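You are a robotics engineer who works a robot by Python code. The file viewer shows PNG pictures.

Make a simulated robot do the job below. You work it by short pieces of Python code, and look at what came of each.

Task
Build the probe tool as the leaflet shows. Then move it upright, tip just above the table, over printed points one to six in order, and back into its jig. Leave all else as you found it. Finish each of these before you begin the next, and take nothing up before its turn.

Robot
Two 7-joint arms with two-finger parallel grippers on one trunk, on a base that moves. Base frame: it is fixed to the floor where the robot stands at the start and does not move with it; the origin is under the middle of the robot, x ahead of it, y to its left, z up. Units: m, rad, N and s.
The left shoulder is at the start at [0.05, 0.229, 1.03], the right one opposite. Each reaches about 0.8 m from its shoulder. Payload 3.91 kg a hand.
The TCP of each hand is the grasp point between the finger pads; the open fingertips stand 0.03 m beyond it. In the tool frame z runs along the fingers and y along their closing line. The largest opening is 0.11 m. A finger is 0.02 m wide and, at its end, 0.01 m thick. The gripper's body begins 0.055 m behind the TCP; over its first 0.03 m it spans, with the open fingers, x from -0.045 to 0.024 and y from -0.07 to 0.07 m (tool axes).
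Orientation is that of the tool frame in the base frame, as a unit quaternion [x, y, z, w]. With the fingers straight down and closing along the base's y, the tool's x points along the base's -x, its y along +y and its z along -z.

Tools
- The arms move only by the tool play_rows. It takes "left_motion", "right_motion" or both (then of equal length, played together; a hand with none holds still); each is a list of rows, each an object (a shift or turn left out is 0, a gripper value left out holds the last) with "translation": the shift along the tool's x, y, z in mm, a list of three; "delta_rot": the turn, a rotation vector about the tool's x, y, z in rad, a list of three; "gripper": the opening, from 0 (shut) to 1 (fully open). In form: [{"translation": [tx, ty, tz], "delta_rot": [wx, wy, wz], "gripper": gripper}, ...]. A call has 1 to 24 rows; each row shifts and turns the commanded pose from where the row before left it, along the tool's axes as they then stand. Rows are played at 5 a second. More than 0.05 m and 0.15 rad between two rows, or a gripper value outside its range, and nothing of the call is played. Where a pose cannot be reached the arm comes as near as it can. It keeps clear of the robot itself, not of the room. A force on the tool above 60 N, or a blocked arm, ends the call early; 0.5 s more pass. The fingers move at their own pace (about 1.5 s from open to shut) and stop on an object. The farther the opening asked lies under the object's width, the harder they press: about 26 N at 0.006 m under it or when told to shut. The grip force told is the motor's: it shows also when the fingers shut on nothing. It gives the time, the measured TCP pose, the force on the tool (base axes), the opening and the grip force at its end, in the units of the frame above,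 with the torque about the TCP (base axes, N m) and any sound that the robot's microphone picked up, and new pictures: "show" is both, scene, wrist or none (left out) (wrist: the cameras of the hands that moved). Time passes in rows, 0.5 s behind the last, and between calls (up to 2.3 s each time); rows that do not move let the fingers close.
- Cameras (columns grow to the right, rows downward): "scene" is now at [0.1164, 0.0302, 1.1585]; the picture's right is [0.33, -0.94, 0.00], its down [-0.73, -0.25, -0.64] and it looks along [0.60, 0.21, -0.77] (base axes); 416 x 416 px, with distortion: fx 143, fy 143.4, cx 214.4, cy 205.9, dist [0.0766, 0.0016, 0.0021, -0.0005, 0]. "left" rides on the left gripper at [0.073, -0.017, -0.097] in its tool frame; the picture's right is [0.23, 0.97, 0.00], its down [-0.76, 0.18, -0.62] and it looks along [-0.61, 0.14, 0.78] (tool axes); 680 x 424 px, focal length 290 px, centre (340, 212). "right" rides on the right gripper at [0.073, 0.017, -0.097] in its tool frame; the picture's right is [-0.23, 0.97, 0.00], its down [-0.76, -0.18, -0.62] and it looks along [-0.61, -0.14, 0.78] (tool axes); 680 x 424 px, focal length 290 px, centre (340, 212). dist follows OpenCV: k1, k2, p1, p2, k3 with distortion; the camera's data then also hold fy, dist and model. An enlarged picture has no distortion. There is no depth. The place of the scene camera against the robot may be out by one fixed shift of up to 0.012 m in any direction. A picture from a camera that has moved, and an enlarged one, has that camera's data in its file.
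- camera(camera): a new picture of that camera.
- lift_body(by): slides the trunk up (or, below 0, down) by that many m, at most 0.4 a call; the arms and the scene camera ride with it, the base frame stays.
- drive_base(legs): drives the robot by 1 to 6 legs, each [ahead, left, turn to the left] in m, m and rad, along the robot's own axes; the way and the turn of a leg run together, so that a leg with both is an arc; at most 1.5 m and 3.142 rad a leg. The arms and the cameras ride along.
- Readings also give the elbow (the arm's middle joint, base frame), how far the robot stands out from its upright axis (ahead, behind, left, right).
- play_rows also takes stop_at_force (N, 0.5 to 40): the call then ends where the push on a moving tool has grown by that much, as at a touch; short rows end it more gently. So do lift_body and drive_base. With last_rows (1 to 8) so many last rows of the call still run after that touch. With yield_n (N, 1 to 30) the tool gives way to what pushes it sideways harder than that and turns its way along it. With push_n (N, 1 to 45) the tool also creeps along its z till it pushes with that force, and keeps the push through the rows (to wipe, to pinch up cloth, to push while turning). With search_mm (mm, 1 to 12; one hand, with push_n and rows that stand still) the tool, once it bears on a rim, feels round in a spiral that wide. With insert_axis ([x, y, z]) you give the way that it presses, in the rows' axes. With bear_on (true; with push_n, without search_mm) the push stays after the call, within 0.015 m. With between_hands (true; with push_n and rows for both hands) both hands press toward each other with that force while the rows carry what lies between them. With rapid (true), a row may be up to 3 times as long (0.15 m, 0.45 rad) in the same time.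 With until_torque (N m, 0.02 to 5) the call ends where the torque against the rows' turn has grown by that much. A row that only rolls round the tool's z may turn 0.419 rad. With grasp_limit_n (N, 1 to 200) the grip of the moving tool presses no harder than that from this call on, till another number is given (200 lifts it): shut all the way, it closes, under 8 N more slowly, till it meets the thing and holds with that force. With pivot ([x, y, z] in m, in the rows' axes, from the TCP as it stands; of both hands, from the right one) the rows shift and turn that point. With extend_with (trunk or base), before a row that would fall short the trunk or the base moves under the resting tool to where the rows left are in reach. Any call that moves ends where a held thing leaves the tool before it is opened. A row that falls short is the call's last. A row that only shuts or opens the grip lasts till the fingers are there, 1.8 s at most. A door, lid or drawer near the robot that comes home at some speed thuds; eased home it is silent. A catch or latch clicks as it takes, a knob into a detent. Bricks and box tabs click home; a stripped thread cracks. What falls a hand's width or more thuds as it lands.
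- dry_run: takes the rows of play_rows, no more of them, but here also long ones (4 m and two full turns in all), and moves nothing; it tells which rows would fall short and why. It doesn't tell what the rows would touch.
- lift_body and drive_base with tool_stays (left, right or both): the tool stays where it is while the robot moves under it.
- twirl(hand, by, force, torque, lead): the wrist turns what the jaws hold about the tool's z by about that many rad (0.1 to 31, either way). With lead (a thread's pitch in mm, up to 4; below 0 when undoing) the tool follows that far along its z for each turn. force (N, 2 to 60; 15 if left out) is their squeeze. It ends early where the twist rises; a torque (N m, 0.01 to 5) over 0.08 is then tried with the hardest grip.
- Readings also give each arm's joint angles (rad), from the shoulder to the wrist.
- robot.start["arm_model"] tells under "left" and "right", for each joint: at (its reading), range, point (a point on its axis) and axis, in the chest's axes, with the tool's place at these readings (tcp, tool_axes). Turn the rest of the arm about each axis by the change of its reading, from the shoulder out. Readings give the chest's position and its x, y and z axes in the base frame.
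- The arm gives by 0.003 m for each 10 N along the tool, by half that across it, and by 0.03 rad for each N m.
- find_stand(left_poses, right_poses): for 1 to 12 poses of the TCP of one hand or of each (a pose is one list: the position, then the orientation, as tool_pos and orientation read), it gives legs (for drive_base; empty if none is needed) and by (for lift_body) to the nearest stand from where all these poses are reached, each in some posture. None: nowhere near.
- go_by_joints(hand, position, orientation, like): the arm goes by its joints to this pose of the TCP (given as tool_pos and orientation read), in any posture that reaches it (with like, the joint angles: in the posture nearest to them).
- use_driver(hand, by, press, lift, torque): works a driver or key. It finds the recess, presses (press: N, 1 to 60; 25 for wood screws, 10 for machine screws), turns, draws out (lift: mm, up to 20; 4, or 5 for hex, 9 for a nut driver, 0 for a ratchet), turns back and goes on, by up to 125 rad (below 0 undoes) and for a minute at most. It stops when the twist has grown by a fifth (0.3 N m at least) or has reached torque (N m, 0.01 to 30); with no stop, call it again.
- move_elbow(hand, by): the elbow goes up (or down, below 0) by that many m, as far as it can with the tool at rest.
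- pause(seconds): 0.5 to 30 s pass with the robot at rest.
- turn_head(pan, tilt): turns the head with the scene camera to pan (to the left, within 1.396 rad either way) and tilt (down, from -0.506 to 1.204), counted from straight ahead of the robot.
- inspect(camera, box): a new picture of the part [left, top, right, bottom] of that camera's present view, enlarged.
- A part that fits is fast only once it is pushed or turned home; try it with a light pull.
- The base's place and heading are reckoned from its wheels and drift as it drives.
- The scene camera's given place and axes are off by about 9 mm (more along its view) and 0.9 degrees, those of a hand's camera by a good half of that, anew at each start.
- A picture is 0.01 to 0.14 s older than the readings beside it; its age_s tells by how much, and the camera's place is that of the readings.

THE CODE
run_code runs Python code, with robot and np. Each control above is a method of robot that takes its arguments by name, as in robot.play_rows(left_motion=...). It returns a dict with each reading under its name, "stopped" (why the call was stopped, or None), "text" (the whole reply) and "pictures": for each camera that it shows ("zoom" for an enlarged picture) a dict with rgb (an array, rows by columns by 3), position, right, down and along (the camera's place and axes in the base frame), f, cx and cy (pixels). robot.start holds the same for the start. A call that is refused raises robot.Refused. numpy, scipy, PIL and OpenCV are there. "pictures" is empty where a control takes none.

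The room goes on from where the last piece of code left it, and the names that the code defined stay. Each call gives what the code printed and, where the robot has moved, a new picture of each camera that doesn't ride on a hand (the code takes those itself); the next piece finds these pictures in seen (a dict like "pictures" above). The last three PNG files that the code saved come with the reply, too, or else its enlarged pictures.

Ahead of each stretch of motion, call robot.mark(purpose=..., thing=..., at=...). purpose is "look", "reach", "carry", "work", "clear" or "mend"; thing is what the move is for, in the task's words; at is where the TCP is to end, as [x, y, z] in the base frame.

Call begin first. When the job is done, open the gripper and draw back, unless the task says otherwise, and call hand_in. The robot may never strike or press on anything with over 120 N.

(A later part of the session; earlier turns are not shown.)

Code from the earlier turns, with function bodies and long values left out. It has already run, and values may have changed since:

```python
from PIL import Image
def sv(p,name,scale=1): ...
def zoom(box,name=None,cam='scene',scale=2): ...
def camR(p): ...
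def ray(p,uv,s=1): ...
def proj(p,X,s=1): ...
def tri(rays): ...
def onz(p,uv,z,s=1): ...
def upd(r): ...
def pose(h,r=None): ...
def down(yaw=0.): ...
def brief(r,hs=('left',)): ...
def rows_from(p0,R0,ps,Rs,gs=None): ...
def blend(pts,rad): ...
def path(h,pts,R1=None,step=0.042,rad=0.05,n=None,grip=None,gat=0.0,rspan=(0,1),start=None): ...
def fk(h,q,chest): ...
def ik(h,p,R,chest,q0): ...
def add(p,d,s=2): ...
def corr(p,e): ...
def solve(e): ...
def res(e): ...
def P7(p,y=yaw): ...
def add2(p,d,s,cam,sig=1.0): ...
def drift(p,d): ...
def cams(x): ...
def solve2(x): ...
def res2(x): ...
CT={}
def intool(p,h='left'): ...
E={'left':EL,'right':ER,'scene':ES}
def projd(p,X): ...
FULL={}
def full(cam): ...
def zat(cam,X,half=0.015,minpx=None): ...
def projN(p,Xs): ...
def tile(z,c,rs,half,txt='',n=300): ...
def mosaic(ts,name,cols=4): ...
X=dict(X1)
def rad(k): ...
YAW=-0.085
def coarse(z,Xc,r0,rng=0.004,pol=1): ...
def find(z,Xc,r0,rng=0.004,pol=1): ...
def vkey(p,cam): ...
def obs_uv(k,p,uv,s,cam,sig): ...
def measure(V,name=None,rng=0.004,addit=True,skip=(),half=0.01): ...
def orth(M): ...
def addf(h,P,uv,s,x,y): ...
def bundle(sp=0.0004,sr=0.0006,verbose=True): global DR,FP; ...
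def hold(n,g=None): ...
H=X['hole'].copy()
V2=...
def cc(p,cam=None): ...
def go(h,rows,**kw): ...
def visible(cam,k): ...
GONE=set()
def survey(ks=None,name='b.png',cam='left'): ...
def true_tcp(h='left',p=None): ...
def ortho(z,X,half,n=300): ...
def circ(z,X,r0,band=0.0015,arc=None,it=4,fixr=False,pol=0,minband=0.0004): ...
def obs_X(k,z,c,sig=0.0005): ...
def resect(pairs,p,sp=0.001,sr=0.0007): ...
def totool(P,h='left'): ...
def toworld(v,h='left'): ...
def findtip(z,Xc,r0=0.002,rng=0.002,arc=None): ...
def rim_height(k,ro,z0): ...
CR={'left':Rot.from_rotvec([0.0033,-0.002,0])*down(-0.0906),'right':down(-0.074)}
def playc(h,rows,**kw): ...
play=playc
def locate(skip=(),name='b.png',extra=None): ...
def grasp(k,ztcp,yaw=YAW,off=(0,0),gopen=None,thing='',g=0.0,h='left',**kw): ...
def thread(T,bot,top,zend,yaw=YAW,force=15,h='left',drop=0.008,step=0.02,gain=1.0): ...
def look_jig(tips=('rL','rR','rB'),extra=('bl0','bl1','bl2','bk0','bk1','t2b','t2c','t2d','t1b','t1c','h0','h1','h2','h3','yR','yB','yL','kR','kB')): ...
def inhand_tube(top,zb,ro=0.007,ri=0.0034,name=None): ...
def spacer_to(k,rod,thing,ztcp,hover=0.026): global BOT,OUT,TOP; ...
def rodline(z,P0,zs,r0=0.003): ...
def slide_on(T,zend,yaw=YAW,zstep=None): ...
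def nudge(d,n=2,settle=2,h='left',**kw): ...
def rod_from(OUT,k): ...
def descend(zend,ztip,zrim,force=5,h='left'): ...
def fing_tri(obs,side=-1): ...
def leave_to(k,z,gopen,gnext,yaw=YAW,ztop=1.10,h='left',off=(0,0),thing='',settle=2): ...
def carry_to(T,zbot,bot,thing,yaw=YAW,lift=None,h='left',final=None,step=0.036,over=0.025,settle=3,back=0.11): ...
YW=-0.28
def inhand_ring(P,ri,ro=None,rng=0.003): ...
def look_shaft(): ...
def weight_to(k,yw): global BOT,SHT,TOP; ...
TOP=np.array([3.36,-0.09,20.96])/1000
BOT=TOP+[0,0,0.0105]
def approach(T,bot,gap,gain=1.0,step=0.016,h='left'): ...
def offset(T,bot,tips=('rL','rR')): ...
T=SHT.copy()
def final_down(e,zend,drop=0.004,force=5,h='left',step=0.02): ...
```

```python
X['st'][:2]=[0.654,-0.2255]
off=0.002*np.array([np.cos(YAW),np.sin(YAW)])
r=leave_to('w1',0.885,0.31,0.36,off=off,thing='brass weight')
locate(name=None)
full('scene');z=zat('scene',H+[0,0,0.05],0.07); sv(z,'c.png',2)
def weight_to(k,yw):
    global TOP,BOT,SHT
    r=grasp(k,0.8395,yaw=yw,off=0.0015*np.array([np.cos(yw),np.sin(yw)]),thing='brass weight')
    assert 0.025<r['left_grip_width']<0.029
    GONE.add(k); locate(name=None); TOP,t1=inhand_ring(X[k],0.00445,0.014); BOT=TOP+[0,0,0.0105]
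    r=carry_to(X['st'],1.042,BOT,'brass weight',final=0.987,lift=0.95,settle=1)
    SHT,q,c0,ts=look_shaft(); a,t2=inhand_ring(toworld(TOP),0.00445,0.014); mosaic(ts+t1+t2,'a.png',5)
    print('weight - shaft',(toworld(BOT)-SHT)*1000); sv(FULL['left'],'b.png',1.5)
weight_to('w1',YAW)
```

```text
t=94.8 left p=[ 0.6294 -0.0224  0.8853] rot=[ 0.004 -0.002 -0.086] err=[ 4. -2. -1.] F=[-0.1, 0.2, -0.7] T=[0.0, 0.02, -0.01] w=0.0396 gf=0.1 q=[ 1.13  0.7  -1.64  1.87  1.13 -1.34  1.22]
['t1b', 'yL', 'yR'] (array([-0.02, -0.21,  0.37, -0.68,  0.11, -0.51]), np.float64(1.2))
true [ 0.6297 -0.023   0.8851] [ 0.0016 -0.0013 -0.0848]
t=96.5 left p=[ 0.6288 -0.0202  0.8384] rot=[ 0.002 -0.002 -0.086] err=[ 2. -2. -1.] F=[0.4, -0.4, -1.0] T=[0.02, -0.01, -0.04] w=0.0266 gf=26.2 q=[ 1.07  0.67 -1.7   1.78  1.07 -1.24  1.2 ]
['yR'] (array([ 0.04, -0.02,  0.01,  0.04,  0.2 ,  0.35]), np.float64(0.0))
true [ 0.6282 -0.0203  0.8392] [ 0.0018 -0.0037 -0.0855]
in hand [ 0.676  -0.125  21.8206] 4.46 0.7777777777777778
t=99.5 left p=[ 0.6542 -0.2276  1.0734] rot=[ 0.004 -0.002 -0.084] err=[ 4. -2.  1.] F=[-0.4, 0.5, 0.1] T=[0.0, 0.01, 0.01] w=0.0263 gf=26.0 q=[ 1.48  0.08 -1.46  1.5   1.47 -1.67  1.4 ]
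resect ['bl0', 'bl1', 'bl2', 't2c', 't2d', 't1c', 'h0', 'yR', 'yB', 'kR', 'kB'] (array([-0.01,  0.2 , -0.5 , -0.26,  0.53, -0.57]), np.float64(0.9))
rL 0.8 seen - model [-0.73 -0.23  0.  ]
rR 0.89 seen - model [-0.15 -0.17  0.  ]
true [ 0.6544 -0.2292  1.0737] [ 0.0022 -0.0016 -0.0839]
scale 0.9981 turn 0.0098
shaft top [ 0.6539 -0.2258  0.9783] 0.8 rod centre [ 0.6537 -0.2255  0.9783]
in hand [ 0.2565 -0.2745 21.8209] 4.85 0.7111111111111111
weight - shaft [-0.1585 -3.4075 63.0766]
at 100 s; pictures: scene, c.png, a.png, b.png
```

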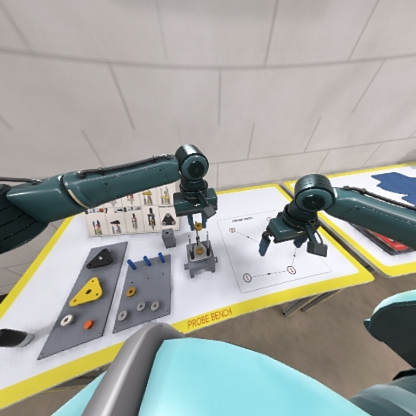

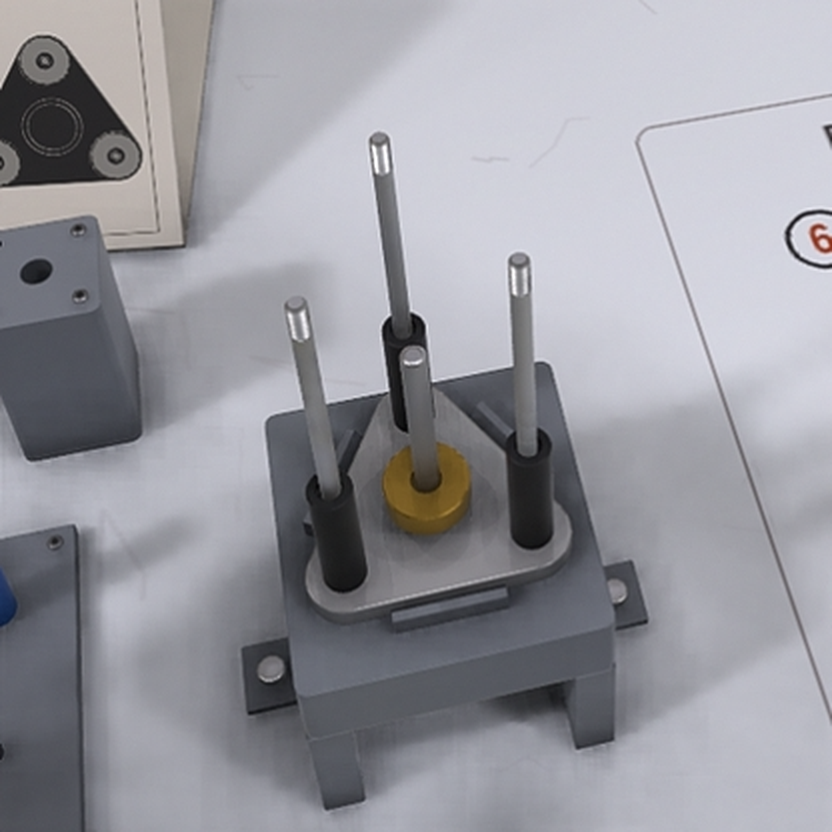

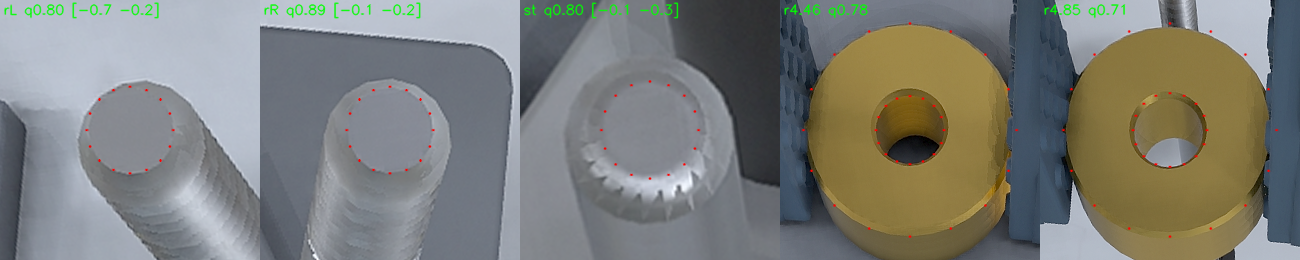

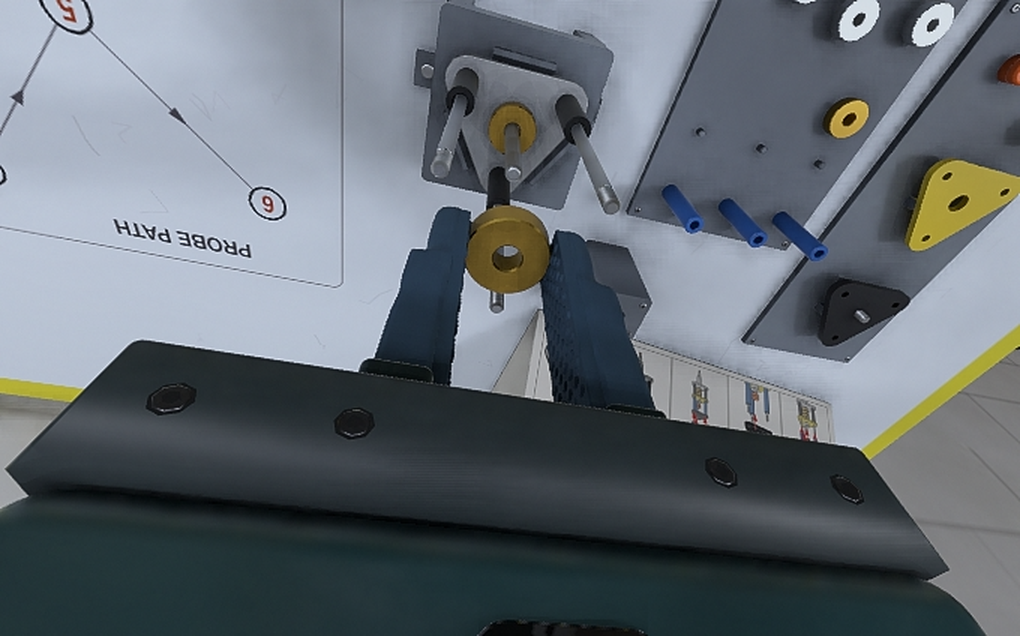

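```python
T=SHT.copy()
r=approach(T,BOT,0.007,gain=0.45,step=0.012); e,OUT,ts=offset(T,BOT)
assert np.linalg.norm(e[:2])<0.0025
r=final_down(e*0.8,0.987)
full('left'); sv(FULL['left'],'b.png',1.5)
```

```text
correction [  0.07   1.53 -56.08]
t=101.3 left p=[ 0.6559 -0.2242  1.0168] rot=[ 0.002 -0.002 -0.086] err=[ 2. -2. -1.] F=[0.1, -0.4, -0.4] T=[-0.01, -0.01, 0.0] w=0.0263 gf=25.9 q=[ 1.38  0.1  -1.53  1.49  1.38 -1.58  1.38]
resect ['bl0', 'bl1', 'bl2', 't2c', 't2d', 't1c', 'h0', 'yB', 'kR', 'kB'] (array([0.68, 0.09, 0.18, 0.04, 0.38, 1.17]), np.float64(1.4))
rL 0.93 seen - model [-0.9   0.19  0.  ]
rR 0.94 seen - model [-0.35 -0.08  0.  ]
true [ 0.6548 -0.2256  1.0172] [ 0.     -0.0019 -0.0856]
offset mm [0.29 0.14 6.61]
t=103.3 left p=[ 0.6552 -0.2249  0.9884] rot=[ 0.002 -0.002 -0.086] err=[ 2. -2. -1.] F=[-0.1, -0.5, 0.1] T=[0.02, -0.02, 0.01] w=0.0263 gf=26.2 q=[ 1.34  0.09 -1.56  1.47  1.34 -1.54  1.37]
at 103 s; pictures: scene, b.png
```

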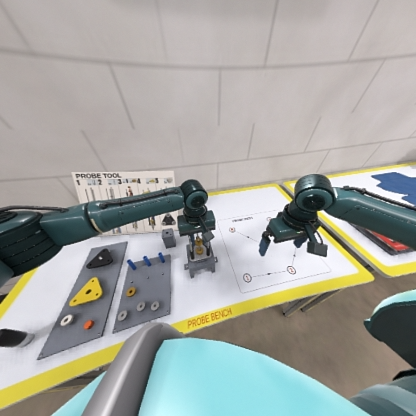

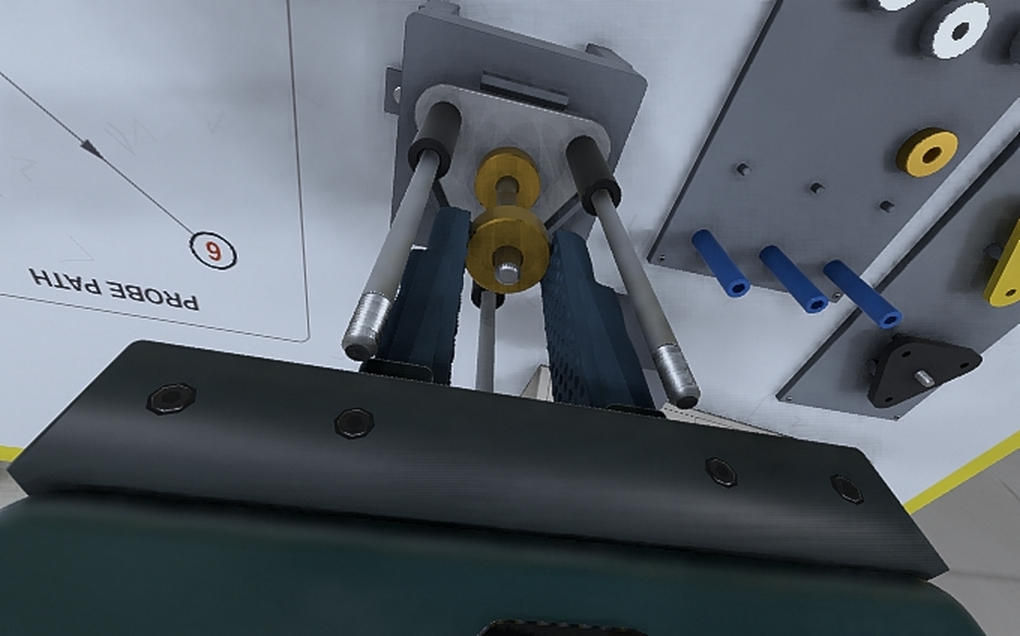

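```python
off=0.002*np.array([np.cos(YAW),np.sin(YAW)])
r=leave_to('w0',0.885,0.30,0.37,off=off,thing='brass weight')
locate(name=None)
full('scene');z=zat('scene',H+[0,0,0.05],0.07); sv(z,'c.png',2)
def weight_to(k,yw):
    global TOP,BOT,SHT
    r=grasp(k,0.8395,yaw=yw,off=0.0025*np.array([np.cos(yw),np.sin(yw)]),thing='brass weight')
    assert 0.025<r['left_grip_width']<0.029
    GONE.add(k); locate(name=None); TOP,t1=inhand_ring(X[k],0.00445,0.014); BOT=TOP+[0,0,0.0105]
    r=carry_to(X['st'],1.042,BOT,'brass weight',final=0.987,lift=0.95,settle=1)
    SHT,q,c0,ts=look_shaft(); a,t2=inhand_ring(toworld(TOP),0.00445,0.014); mosaic(ts+t1+t2,'a.png',5)
    print('weight - shaft',(toworld(BOT)-SHT)*1000); assert np.linalg.norm((SHT-c0)[:2])<0.0012 and np.linalg.norm(a-TOP)<0.001
weight_to('w0',YAW)
T=SHT.copy()
r=approach(T,BOT,0.007,gain=0.45,step=0.012); e,OUT,ts=offset(T,BOT)
assert np.linalg.norm(e[:2])<0.003
r=final_down(e*0.8,0.987)
full('left'); sv(FULL['left'],'b.png',1.5)
```

```text
t=107.3 left p=[0.6364 0.0382 0.8838] rot=[ 0.    -0.004 -0.084] err=[-0. -4.  1.] F=[-0.1, -0.4, 0.1] T=[-0.01, -0.01, 0.0] w=0.0406 gf=0.1 q=[ 1.08  0.87 -1.6   1.9   1.13 -1.3   1.08]
['yL', 'yR', 'bush'] (array([ 0.02, -0.  ,  0.16, -0.62,  1.38, -0.14]), np.float64(0.3))
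true [0.6345 0.0375 0.8843] [-0.0011 -0.0043 -0.0871]
t=109.2 left p=[0.6346 0.0361 0.8412] rot=[ 0.002 -0.004 -0.086] err=[ 2. -4. -1.] F=[0.3, -0.1, 0.8] T=[0.02, -0.03, -0.01] w=0.0269 gf=26.0 q=[ 1.03  0.82 -1.65  1.8   1.08 -1.21  1.07]
['yL', 'yR'] (array([-0.07,  0.01, -0.02,  0.28, -0.09, -0.38]), np.float64(0.2))
true [0.6345 0.0362 0.8406] [-0.     -0.0023 -0.0866]
in hand [ 1.7219 -0.16   23.097 ] 4.45 0.7555555555555555
t=112.7 left p=[ 0.6569 -0.2241  1.0739] rot=[ 0.    -0.002 -0.086] err=[-0. -2. -1.] F=[0.8, 0.0, -0.7] T=[0.0, 0.01, 0.03] w=0.0269 gf=26.1 q=[ 1.47  0.09 -1.45  1.5   1.46 -1.67  1.39]
resect ['bl0', 'bl1', 'bl2', 't2c', 't2d', 't1c', 'h0', 'yR', 'yB', 'kR', 'kB'] (array([ 0.17,  0.01,  0.22, -0.6 ,  0.45, -0.27]), np.float64(0.7))
rL 0.82 seen - model [-0.59  0.08  0.  ]
rR 0.94 seen - model [-0.1  -0.11  0.  ]
true [ 0.6577 -0.2262  1.0741] [-0.0012 -0.0012 -0.0871]
scale 1.0025 turn 0.0085
shaft top [ 0.6539 -0.2257  0.9783] 0.8111111111111111 rod centre [ 0.6535 -0.2254  0.9783]
in hand [ 1.2281 -0.2298 23.0977] 4.88 0.7777777777777778
weight - shaft [ 2.162  -0.4748 62.2298]
correction [ -0.97   0.21 -55.23]
t=114.4 left p=[ 0.6552 -0.2269  1.0185] rot=[ 0.    -0.002 -0.086] err=[-0. -2. -1.] F=[0.5, -0.3, -0.6] T=[0.03, -0.03, -0.02] w=0.0269 gf=26.3 q=[ 1.38  0.09 -1.52  1.49  1.38 -1.59  1.38]
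resect ['bl0', 'bl1', 'bl2', 't2c', 't2d', 't1c', 'h0', 'yB', 'kR', 'kB'] (array([0.49, 0.03, 0.11, 0.04, 0.18, 1.06]), np.float64(1.2))
rL 0.93 seen - model [-0.83  0.09  0.  ]
rR 0.98 seen - model [-0.28 -0.08  0.  ]
true [ 0.6552 -0.227   1.0185] [-0.0015 -0.002  -0.087 ]
offset mm [-0.31 -1.28  6.61]
t=116.5 left p=[ 0.6564 -0.2246  0.9865] rot=[ 0.002 -0.004 -0.086] err=[ 2. -4. -1.] F=[-0.2, 0.3, 0.3] T=[0.01, -0.01, 0.0] w=0.0269 gf=25.5 q=[ 1.33  0.09 -1.55  1.47  1.33 -1.55  1.36]
at 117 s; pictures: scene, c.png, a.png, b.png
```

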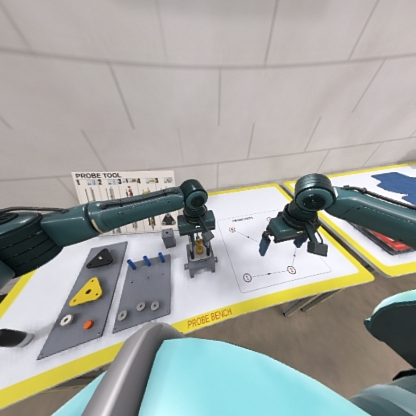

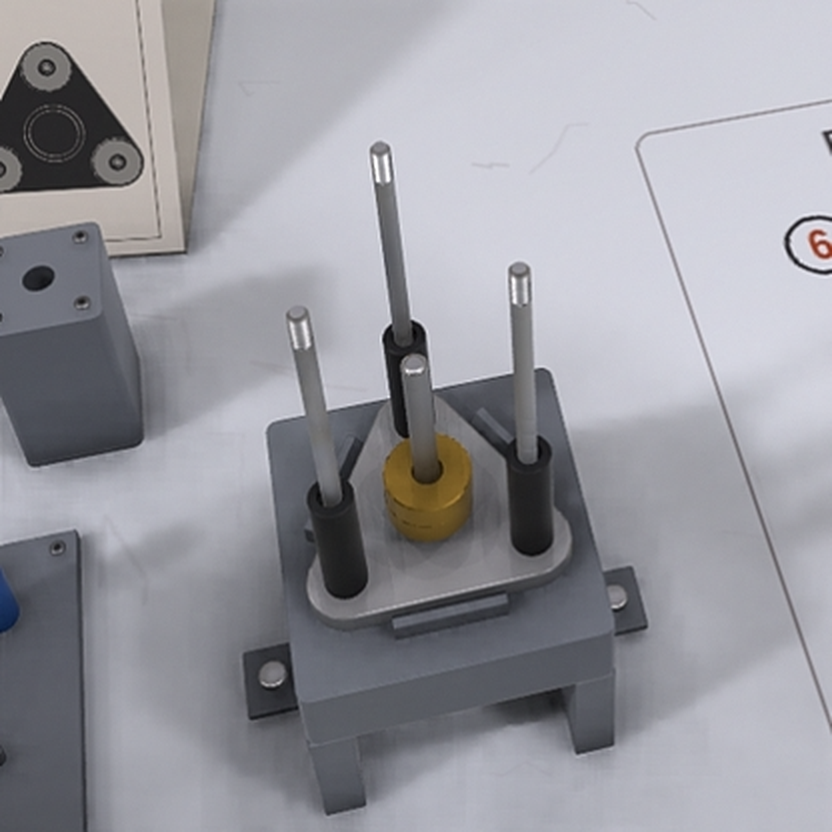

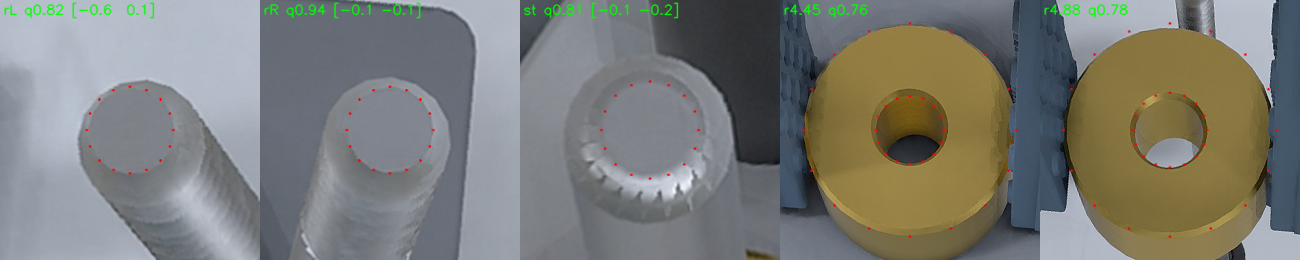

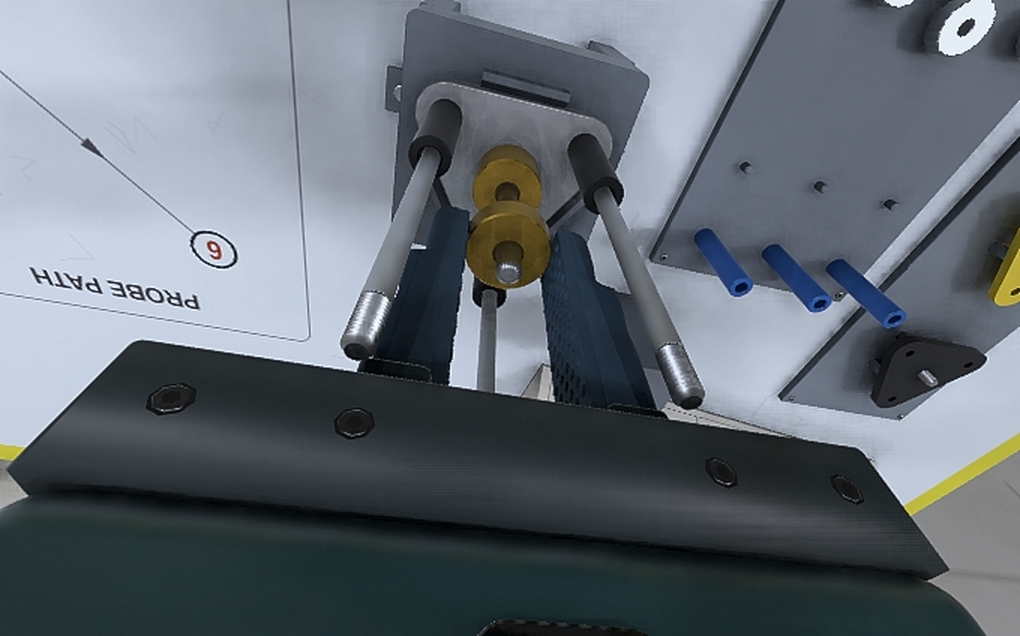

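```python
full('scene'); z=zat('scene',X['yC'],0.05); sv(z,'a.png',2)
Image.fromarray(tile(z,X['yC'],[],0.07,n=700)).save('b.png')
Image.fromarray(np.hstack([V2['yC']['rgb'],V2['kR']['rgb']])).save('c.png')
for k in ['yL','yR','yB','yC','kL','kR','kB','bush','cap','stud','handle','n0','n1','n2']: print(k,X[k])
```

```text
yL [0.6649 0.1951 0.8278]
yR [0.6598 0.1364 0.8278]
yB [0.7132 0.1613 0.8278]
yC [0.6796 0.1645 0.8278]
kL [0.7845 0.1846 0.8299]
kR [0.7794 0.1259 0.8298]
kB [0.8328 0.1509 0.8299]
bush [0.6178 0.2009 0.8249]
cap [0.582  0.1414 0.8222]
stud [0.7985 0.1536 0.8413]
handle [0.6108 0.2908 0.8929]
n0 [0.5691 0.0518 0.8215]
n1 [ 0.5737 -0.0003  0.8214]
n2 [ 0.5589 -0.0432  0.8215]
at 117 s; pictures: a.png, b.png, c.png
```

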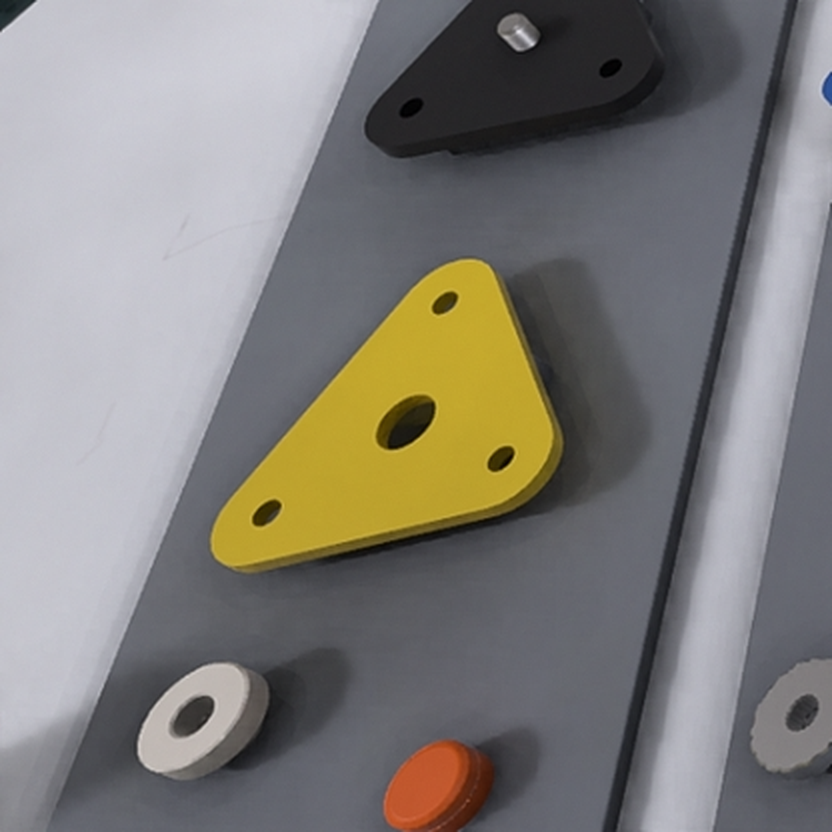

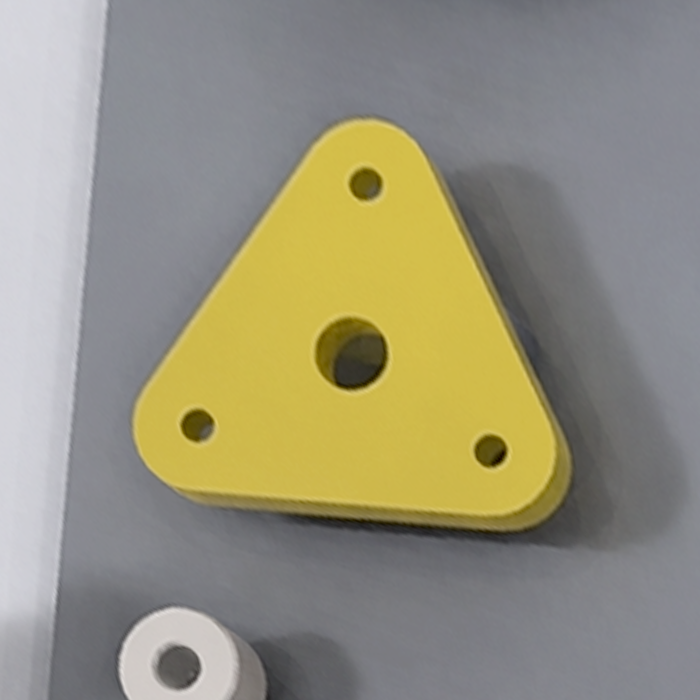

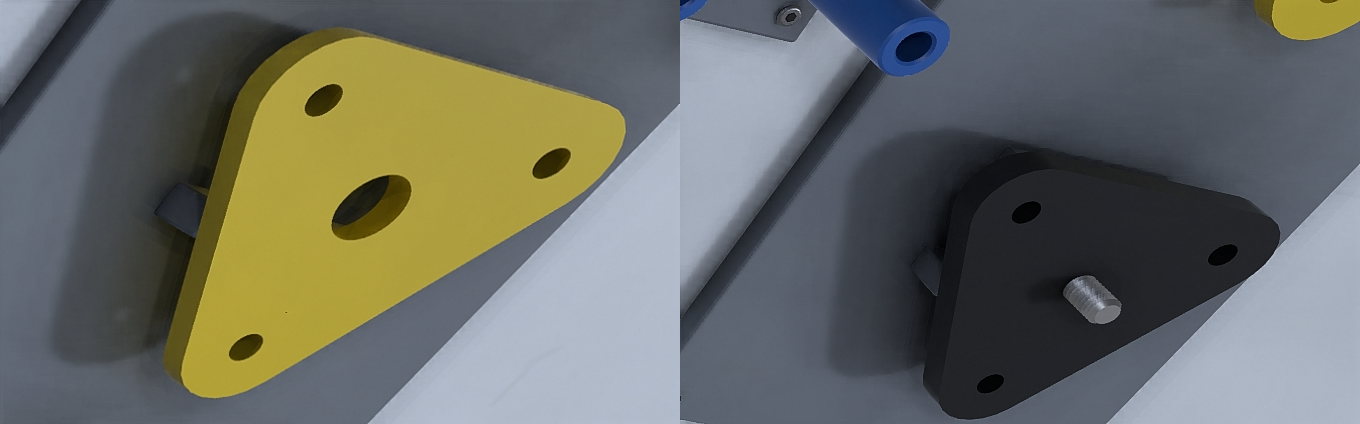

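```python
def plate_frame(pts):
    c=np.mean(pts,0); a=[np.arctan2(p[1]-c[1],p[0]-c[0]) for p in pts]   # order L,R,B
    th=np.angle(np.mean(np.exp(1j*(np.array(a)-[2*np.pi/3,-2*np.pi/3,0])))); return c,th
cY,thY=plate_frame([X['y'+k] for k in 'LRB']); print(cY,thY,plate_frame([X['k'+k] for k in 'LRB']),plate_frame([X['r'+k] for k in 'LRB']))
uL=np.array([np.cos(thY+2*np.pi/3),np.sin(thY+2*np.pi/3),0])
for uv in[(155,208),(183,183)]:
    b_=onz(cc(V2['yC']),uv,0.8062); print('bar end, distance beyond the centre toward the flat side',-(b_-cY)@uL)
X['yG']=cY+0.0085*uL; YP=thY+np.pi/6
r=leave_to('yG',0.895,0.30,0.86,yaw=YP,thing='brass weight')
locate(name='b.png'); sv(FULL['left'],'a.png',1.5)
full('scene');z=zat('scene',H+[0,0,0.05],0.07); sv(z,'c.png',2)
```

```text
[0.6793 0.1643 0.8278] -0.08701835876622803 (array([0.7989, 0.1538, 0.8299]), np.float64(-0.08643696570294544)) (array([ 0.6554, -0.2256,  1.0336]), np.float64(-0.08723825860669968))
bar end, distance beyond the centre toward the flat side 0.028352820059129955
bar end, distance beyond the centre toward the flat side 0.023659913093035823
t=121.1 left p=[0.6758 0.1734 0.8959] rot=[0.002  0.     0.4356] err=[ 2.  0. -1.] F=[-0.3, 0.0, 0.5] T=[-0.06, -0.02, 0.0] w=0.0941 gf=0.1 q=[ 1.09  1.13 -1.53  1.73  1.29 -1.22  1.16]
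['t2d', 't1a', 'yL', 'yR', 'yB', 'bush'] (array([ 0.21,  0.04,  0.67, -1.48,  0.87, -0.  ]), np.float64(1.1))
true [0.6751 0.1736 0.8955] [ 0.0011 -0.0008  0.4363]
at 121 s; pictures: scene, b.png, a.png, c.png
```

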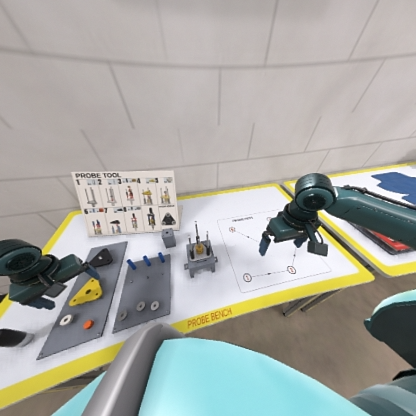

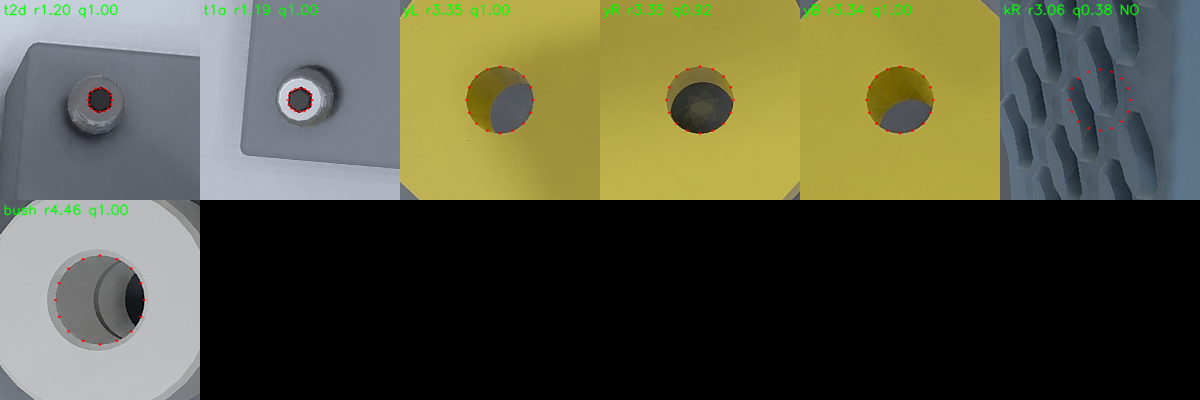

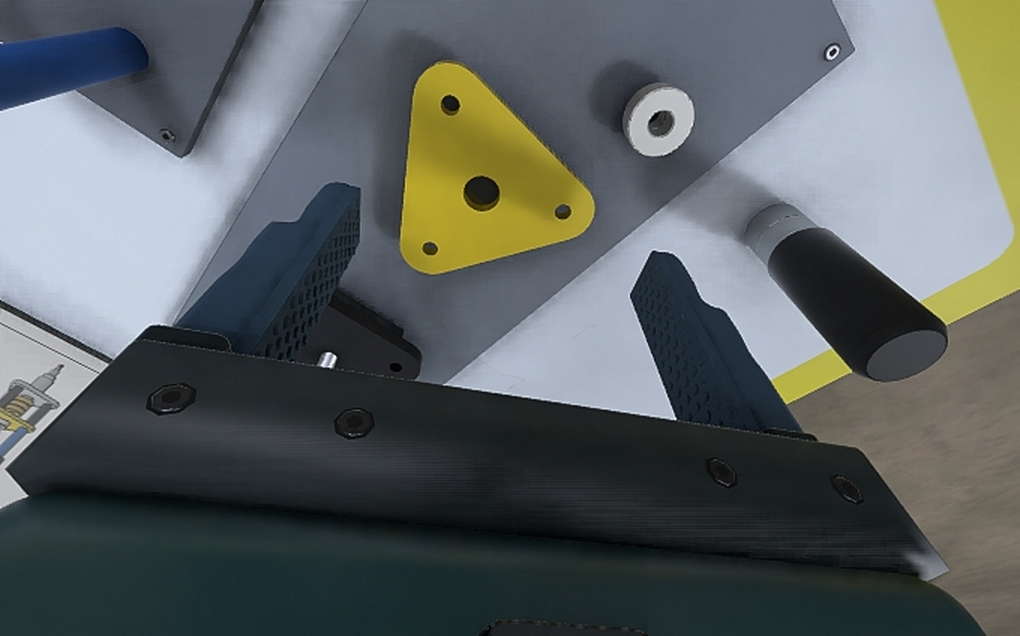

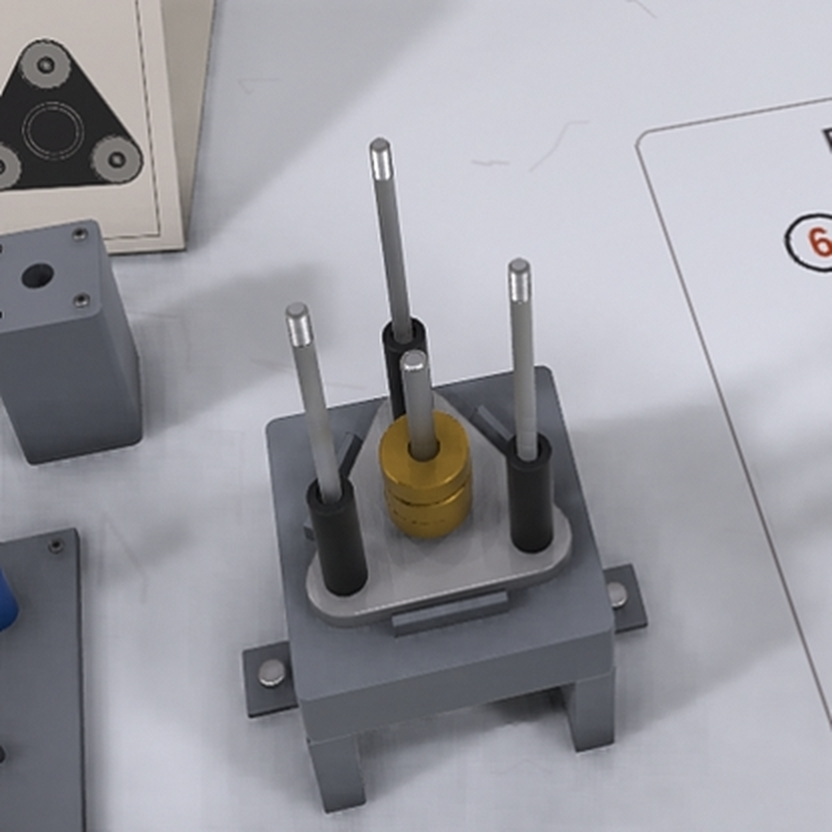

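```python
r=grasp('yG',0.8508,yaw=YP,thing='yellow plate')
for k in('yL','yR','yB','yC'): GONE.add(k)
locate(name=None)
def inhand_plate(P3,name='a.png',r0=0.0033):
    ts=[];out=[]
    for P in P3:
        z=zat('left',P,0.01); c,rr,e,q=find(z,P,r0,0.003); ts.append(tile(z,c,[rr],0.008,f'r{rr*1000:.2f} q{q:.2f}',n=260)); out.append(totool(c))
    out=np.array(out); print('holes in hand',out*1000,'sides',[round(np.linalg.norm(out[i]-out[i-1])*1000,2) for i in range(3)])
    if name: mosaic(ts,name)
    return out,ts
HP,_=inhand_plate([X['y'+k] for k in 'LRB']); sv(FULL['left'],'b.png',1.5)
```

```text
t=123.4 left p=[0.6769 0.1716 0.8527] rot=[0.002  0.     0.4356] err=[ 2.  0. -1.] F=[0.4, -0.3, 0.2] T=[0.05, 0.0, 0.01] w=0.0758 gf=26.0 q=[ 1.02  1.06 -1.55  1.64  1.25 -1.14  1.16]
['t2d', 't1a', 'bush'] (array([-0.32, -0.26, -0.23, -0.4 ,  0.07, -1.05]), np.float64(1.6))
true [0.6752 0.1713 0.8527] [ 0.0015 -0.0016  0.4373]
holes in hand [[ -0.5588  25.3459  24.9654]
 [ 28.8029 -25.4247  24.8727]
 [-29.8525 -25.4298  24.9613]] sides [np.float64(58.62), np.float64(58.65), np.float64(58.66)]
at 123 s; pictures: scene, a.png, b.png
```

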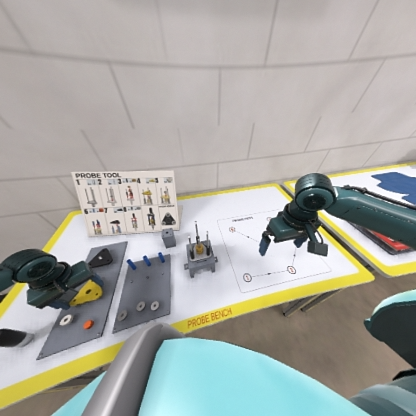

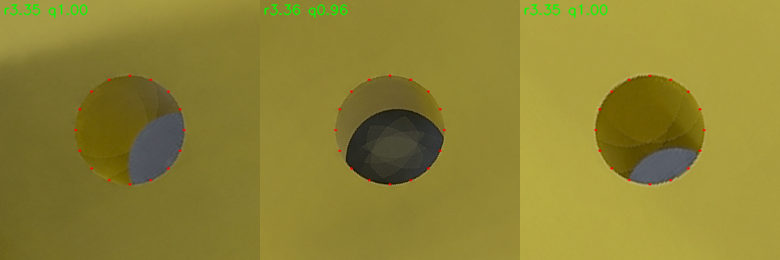

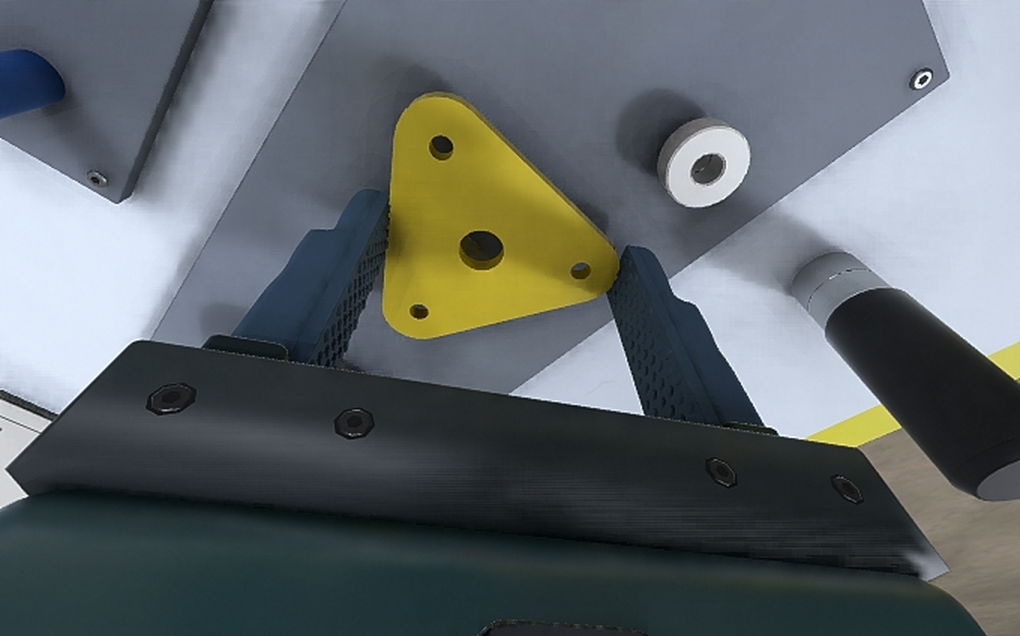

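```python
camT=CT['left'][0]+CT['left'][1]@E['left'][3:]
def rescale(HP):
    s=0.034*3**.5/np.mean([np.linalg.norm(HP[i]-HP[i-1]) for i in range(3)]); return camT+(HP-camT)*s
HP=rescale(HP); print(HP*1000); BOT=HP.mean(0)+[0,0,0.006]
cR,thR=plate_frame([X['r'+k] for k in 'LRB']); cR=cR+[-0.00055,0.00016,0]; thR+=0.009
_,th_now=plate_frame([toworld(p) for p in HP]); YP2=YP+(thR-th_now); print(YP,YP2)
r=carry_to(cR,cR[2]+0.062,BOT,'yellow plate',yaw=YP2,final=0.983,lift=0.99,settle=1,over=0.012,back=0.14)
OUT,ts=look_jig(tips=('rL','rR')); HP2,t2=inhand_plate([toworld(p) for p in HP],name=None); mosaic(ts+t2,'a.png',5); sv(FULL['left'],'b.png',1.5)
```

```text
[[ -0.8588  25.5266  25.4858]
 [ 28.6272 -25.4588  25.3927]
 [-30.2763 -25.4639  25.4817]]
0.4365804168320708 0.4449765278610466
t=127.5 left p=[ 0.6504 -0.2202  1.1251] rot=[ 0.002  -0.002   0.4458] err=[ 2. -2.  1.] F=[0.7, 0.6, 0.0] T=[-0.03, 0.01, -0.01] w=0.0758 gf=25.9 q=[ 1.61  0.11 -1.44  1.52  1.6  -1.71  1.94]
resect ['t2b', 't1b'] (array([-0.04, -0.08, -0.02,  0.4 , -0.04, -0.19]), np.float64(0.1))
rL 0.64 seen - model [-2.07 -0.81  0.  ]
rR 0.74 seen - model [-0.04 -0.39  0.  ]
true [ 0.6513 -0.2215  1.1249] [ 0.0021 -0.0027  0.4462]
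holes in hand [[ -0.8233  25.5301  25.4857]
 [ 28.6382 -25.4436  25.3927]
 [-30.2524 -25.4778  25.4816]] sides [np.float64(58.89), np.float64(58.88), np.float64(58.89)]
at 128 s; pictures: scene, a.png, b.png
```

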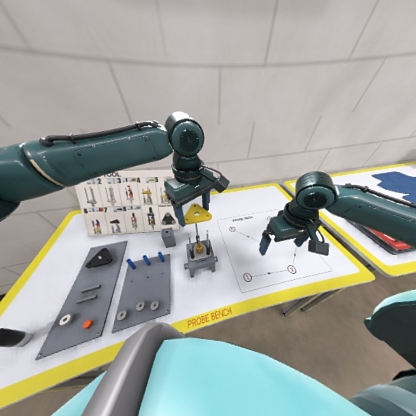

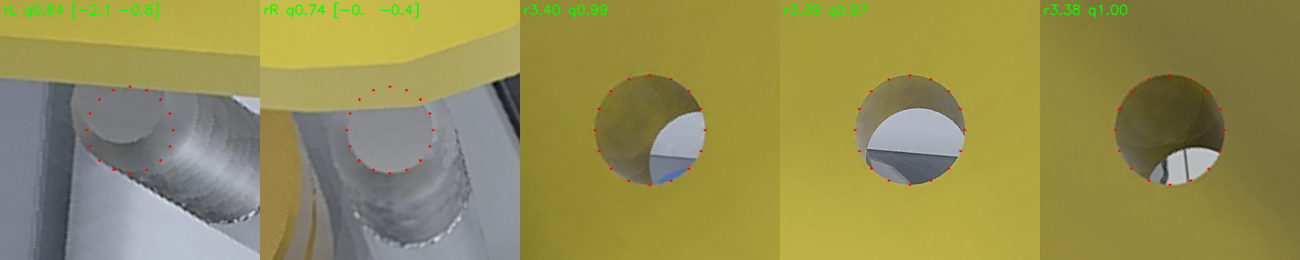

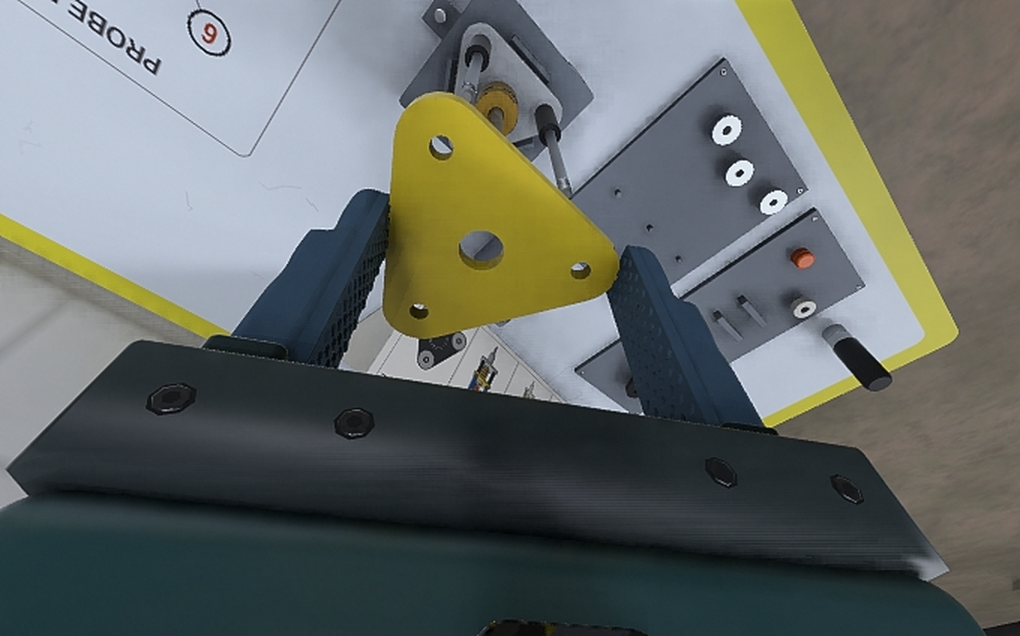

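```python
ROD={'rL':X['rL']+[-0.0008,-0.0001,0],'rR':X['rR']+[-0.0002,-0.0002,0]}
v=complex(*(ROD['rL']-ROD['rR'])[:2])*np.exp(-1j*np.pi/3); ROD['rB']=ROD['rR']+[v.real,v.imag,0]
cR,thR=plate_frame([ROD['r'+k] for k in 'LRB']); print(cR,thR)
EXT=('bl0','bl1','bl2','t2a','t2b','t2c','t2d','t1a','t1b','t1c','t1d','h0','h1','h2','h3','kR','kB','kL','bush')
def plate_check():
    look_jig(tips=(),extra=EXT); W=[toworld(p+[0,0,PTH]) for p in HP]; c,th=plate_frame(W)
    print('holes - rods',[((w-ROD['r'+k])*1000).round(2).tolist() for w,k in zip(W,'LRB')],'centre',((c-cR)*1000).round(2),'turn',round(th-thR,4))
    for k,zs in(('rL',[0.985,0.975,0.965]),('rR',[0.975,0.965,0.955])):
        z=zat('left',ROD[k]*[1,1,0]+[0,0,zs[1]],0.02); print(k,rodline(z,ROD[k],zs))
    return c-cR,th-thR
PTH=0.006
e,dth=plate_check()
r=approach(cR,BOT,0.005,gain=0.45,step=0.012)
e,dth=plate_check(); sv(FULL['left'],'b.png',1.5)
mosaic([tile(zat('left',toworld(p),0.01),ROD['r'+k],[0.002],0.008,k,n=350) for p,k in zip(HP,'LRB')],'a.png')
full('scene');z=zat('scene',cR,0.05); sv(z,'c.png',2)
```

```text
[ 0.655  -0.2256  1.0336] -0.07705825912401393
resect ['t2a', 't2b', 't1a', 't1b'] (array([-0.15, -0.08, -0.21,  0.4 ,  0.06, -0.41]), np.float64(0.6))
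true [ 0.6513 -0.2214  1.1246] [ 0.002  -0.0027  0.446 ]
holes - rods [[0.88, -3.1, 59.62], [0.82, -2.95, 59.57], [0.71, -3.04, 59.66]] centre [ 0.8  -3.03 59.62] turn -0.0009
rL ([[-0.21, 2.99], [-0.21, 2.99], [-0.21, 2.99]], array([-0.85,  0.53,  0.  ]))
rR ([[-0.09, 2.99], [-0.06, 3.01], [-0.06, 3.01]], array([-0.33,  0.95,  0.  ]))
correction [ -0.36   1.36 -54.62]
t=129.3 left p=[ 0.6515 -0.2174  1.0708] rot=[0.004  0.     0.4458] err=[4. 1. 1.] F=[-0.5, -0.8, -0.8] T=[-0.01, -0.01, -0.01] w=0.0758 gf=26.6 q=[ 1.52  0.12 -1.51  1.55  1.52 -1.63  1.94]
resect ['t2a', 't2b', 't1b', 'h0', 'h2'] (array([ 0.11, -0.16, -0.  ,  0.69,  0.78, -0.01]), np.float64(0.5))
true [ 0.6506 -0.2186  1.0706] [ 0.0017 -0.0028  0.4456]
holes - rods [[0.22, -0.32, 5.61], [0.13, -0.18, 5.58], [0.04, -0.29, 5.67]] centre [ 0.13 -0.26  5.62] turn -0.0013
rL ([[0.09, 2.91], [-0.06, 3.09], [0.03, 2.98]], array([-0.84,  0.55,  0.  ]))
rR ([[0.31, 2.11], [0.14, 3.01], [0.15, 3.02]], array([-0.26,  0.97,  0.  ]))
at 129 s; pictures: scene, b.png, a.png, c.png
```

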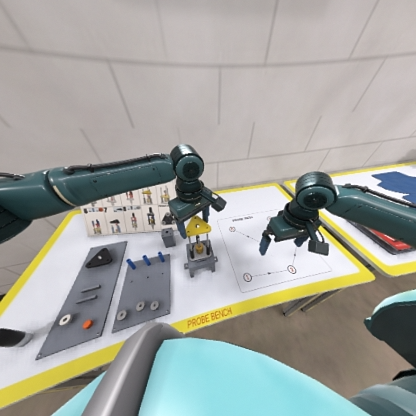

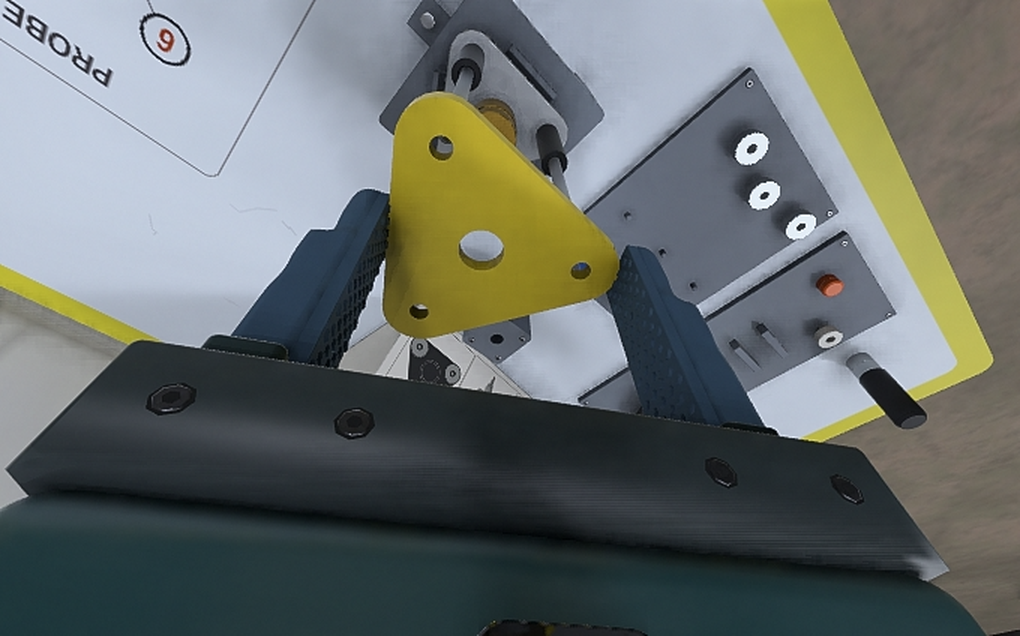

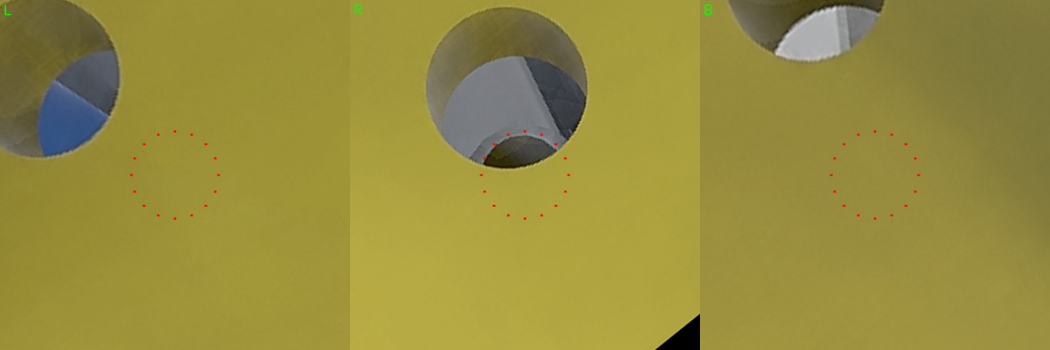

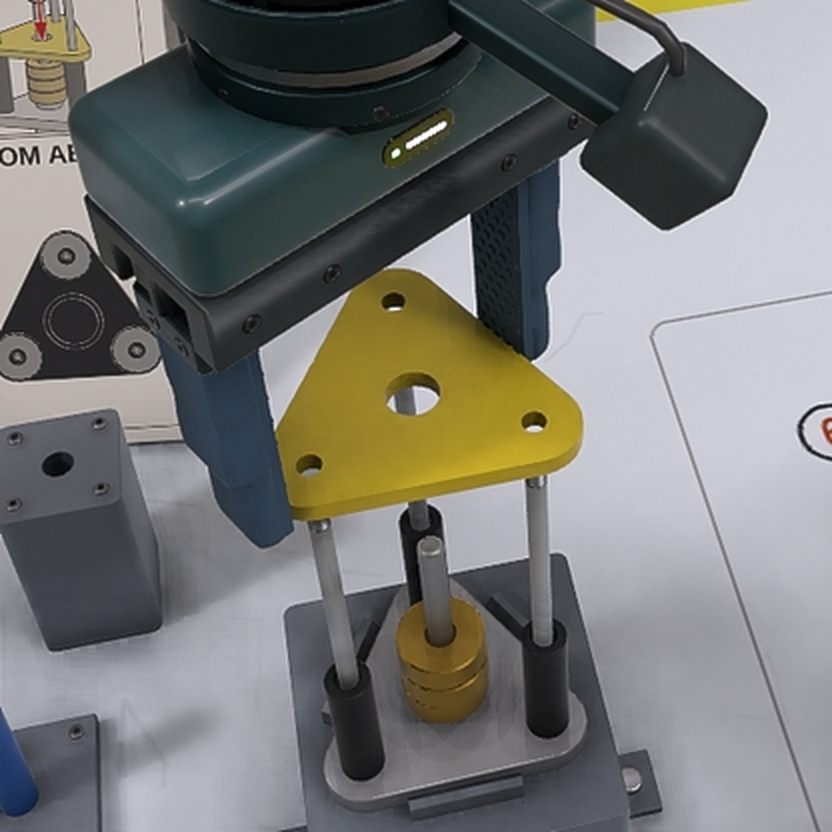

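```python
r=final_down([0.0001,-0.00035],0.984,drop=0.003)
full('left'); sv(FULL['left'],'b.png',1.5)
```

```text
t=131.5 left p=[ 0.6515 -0.2171  1.0523] rot=[0.004  0.     0.4458] err=[4. 1. 1.] F=[-0.4, -0.3, 0.0] T=[-0.03, -0.04, -0.02] w=0.0758 gf=25.9 q=[ 1.48  0.13 -1.52  1.55  1.48 -1.61  1.94]
  stopped in row 6 (left hand): the force on the tool changed by as much as was asked; the commanded pose now lies on the row's line, as far along as the tool got
at 131 s; pictures: scene, b.png
```

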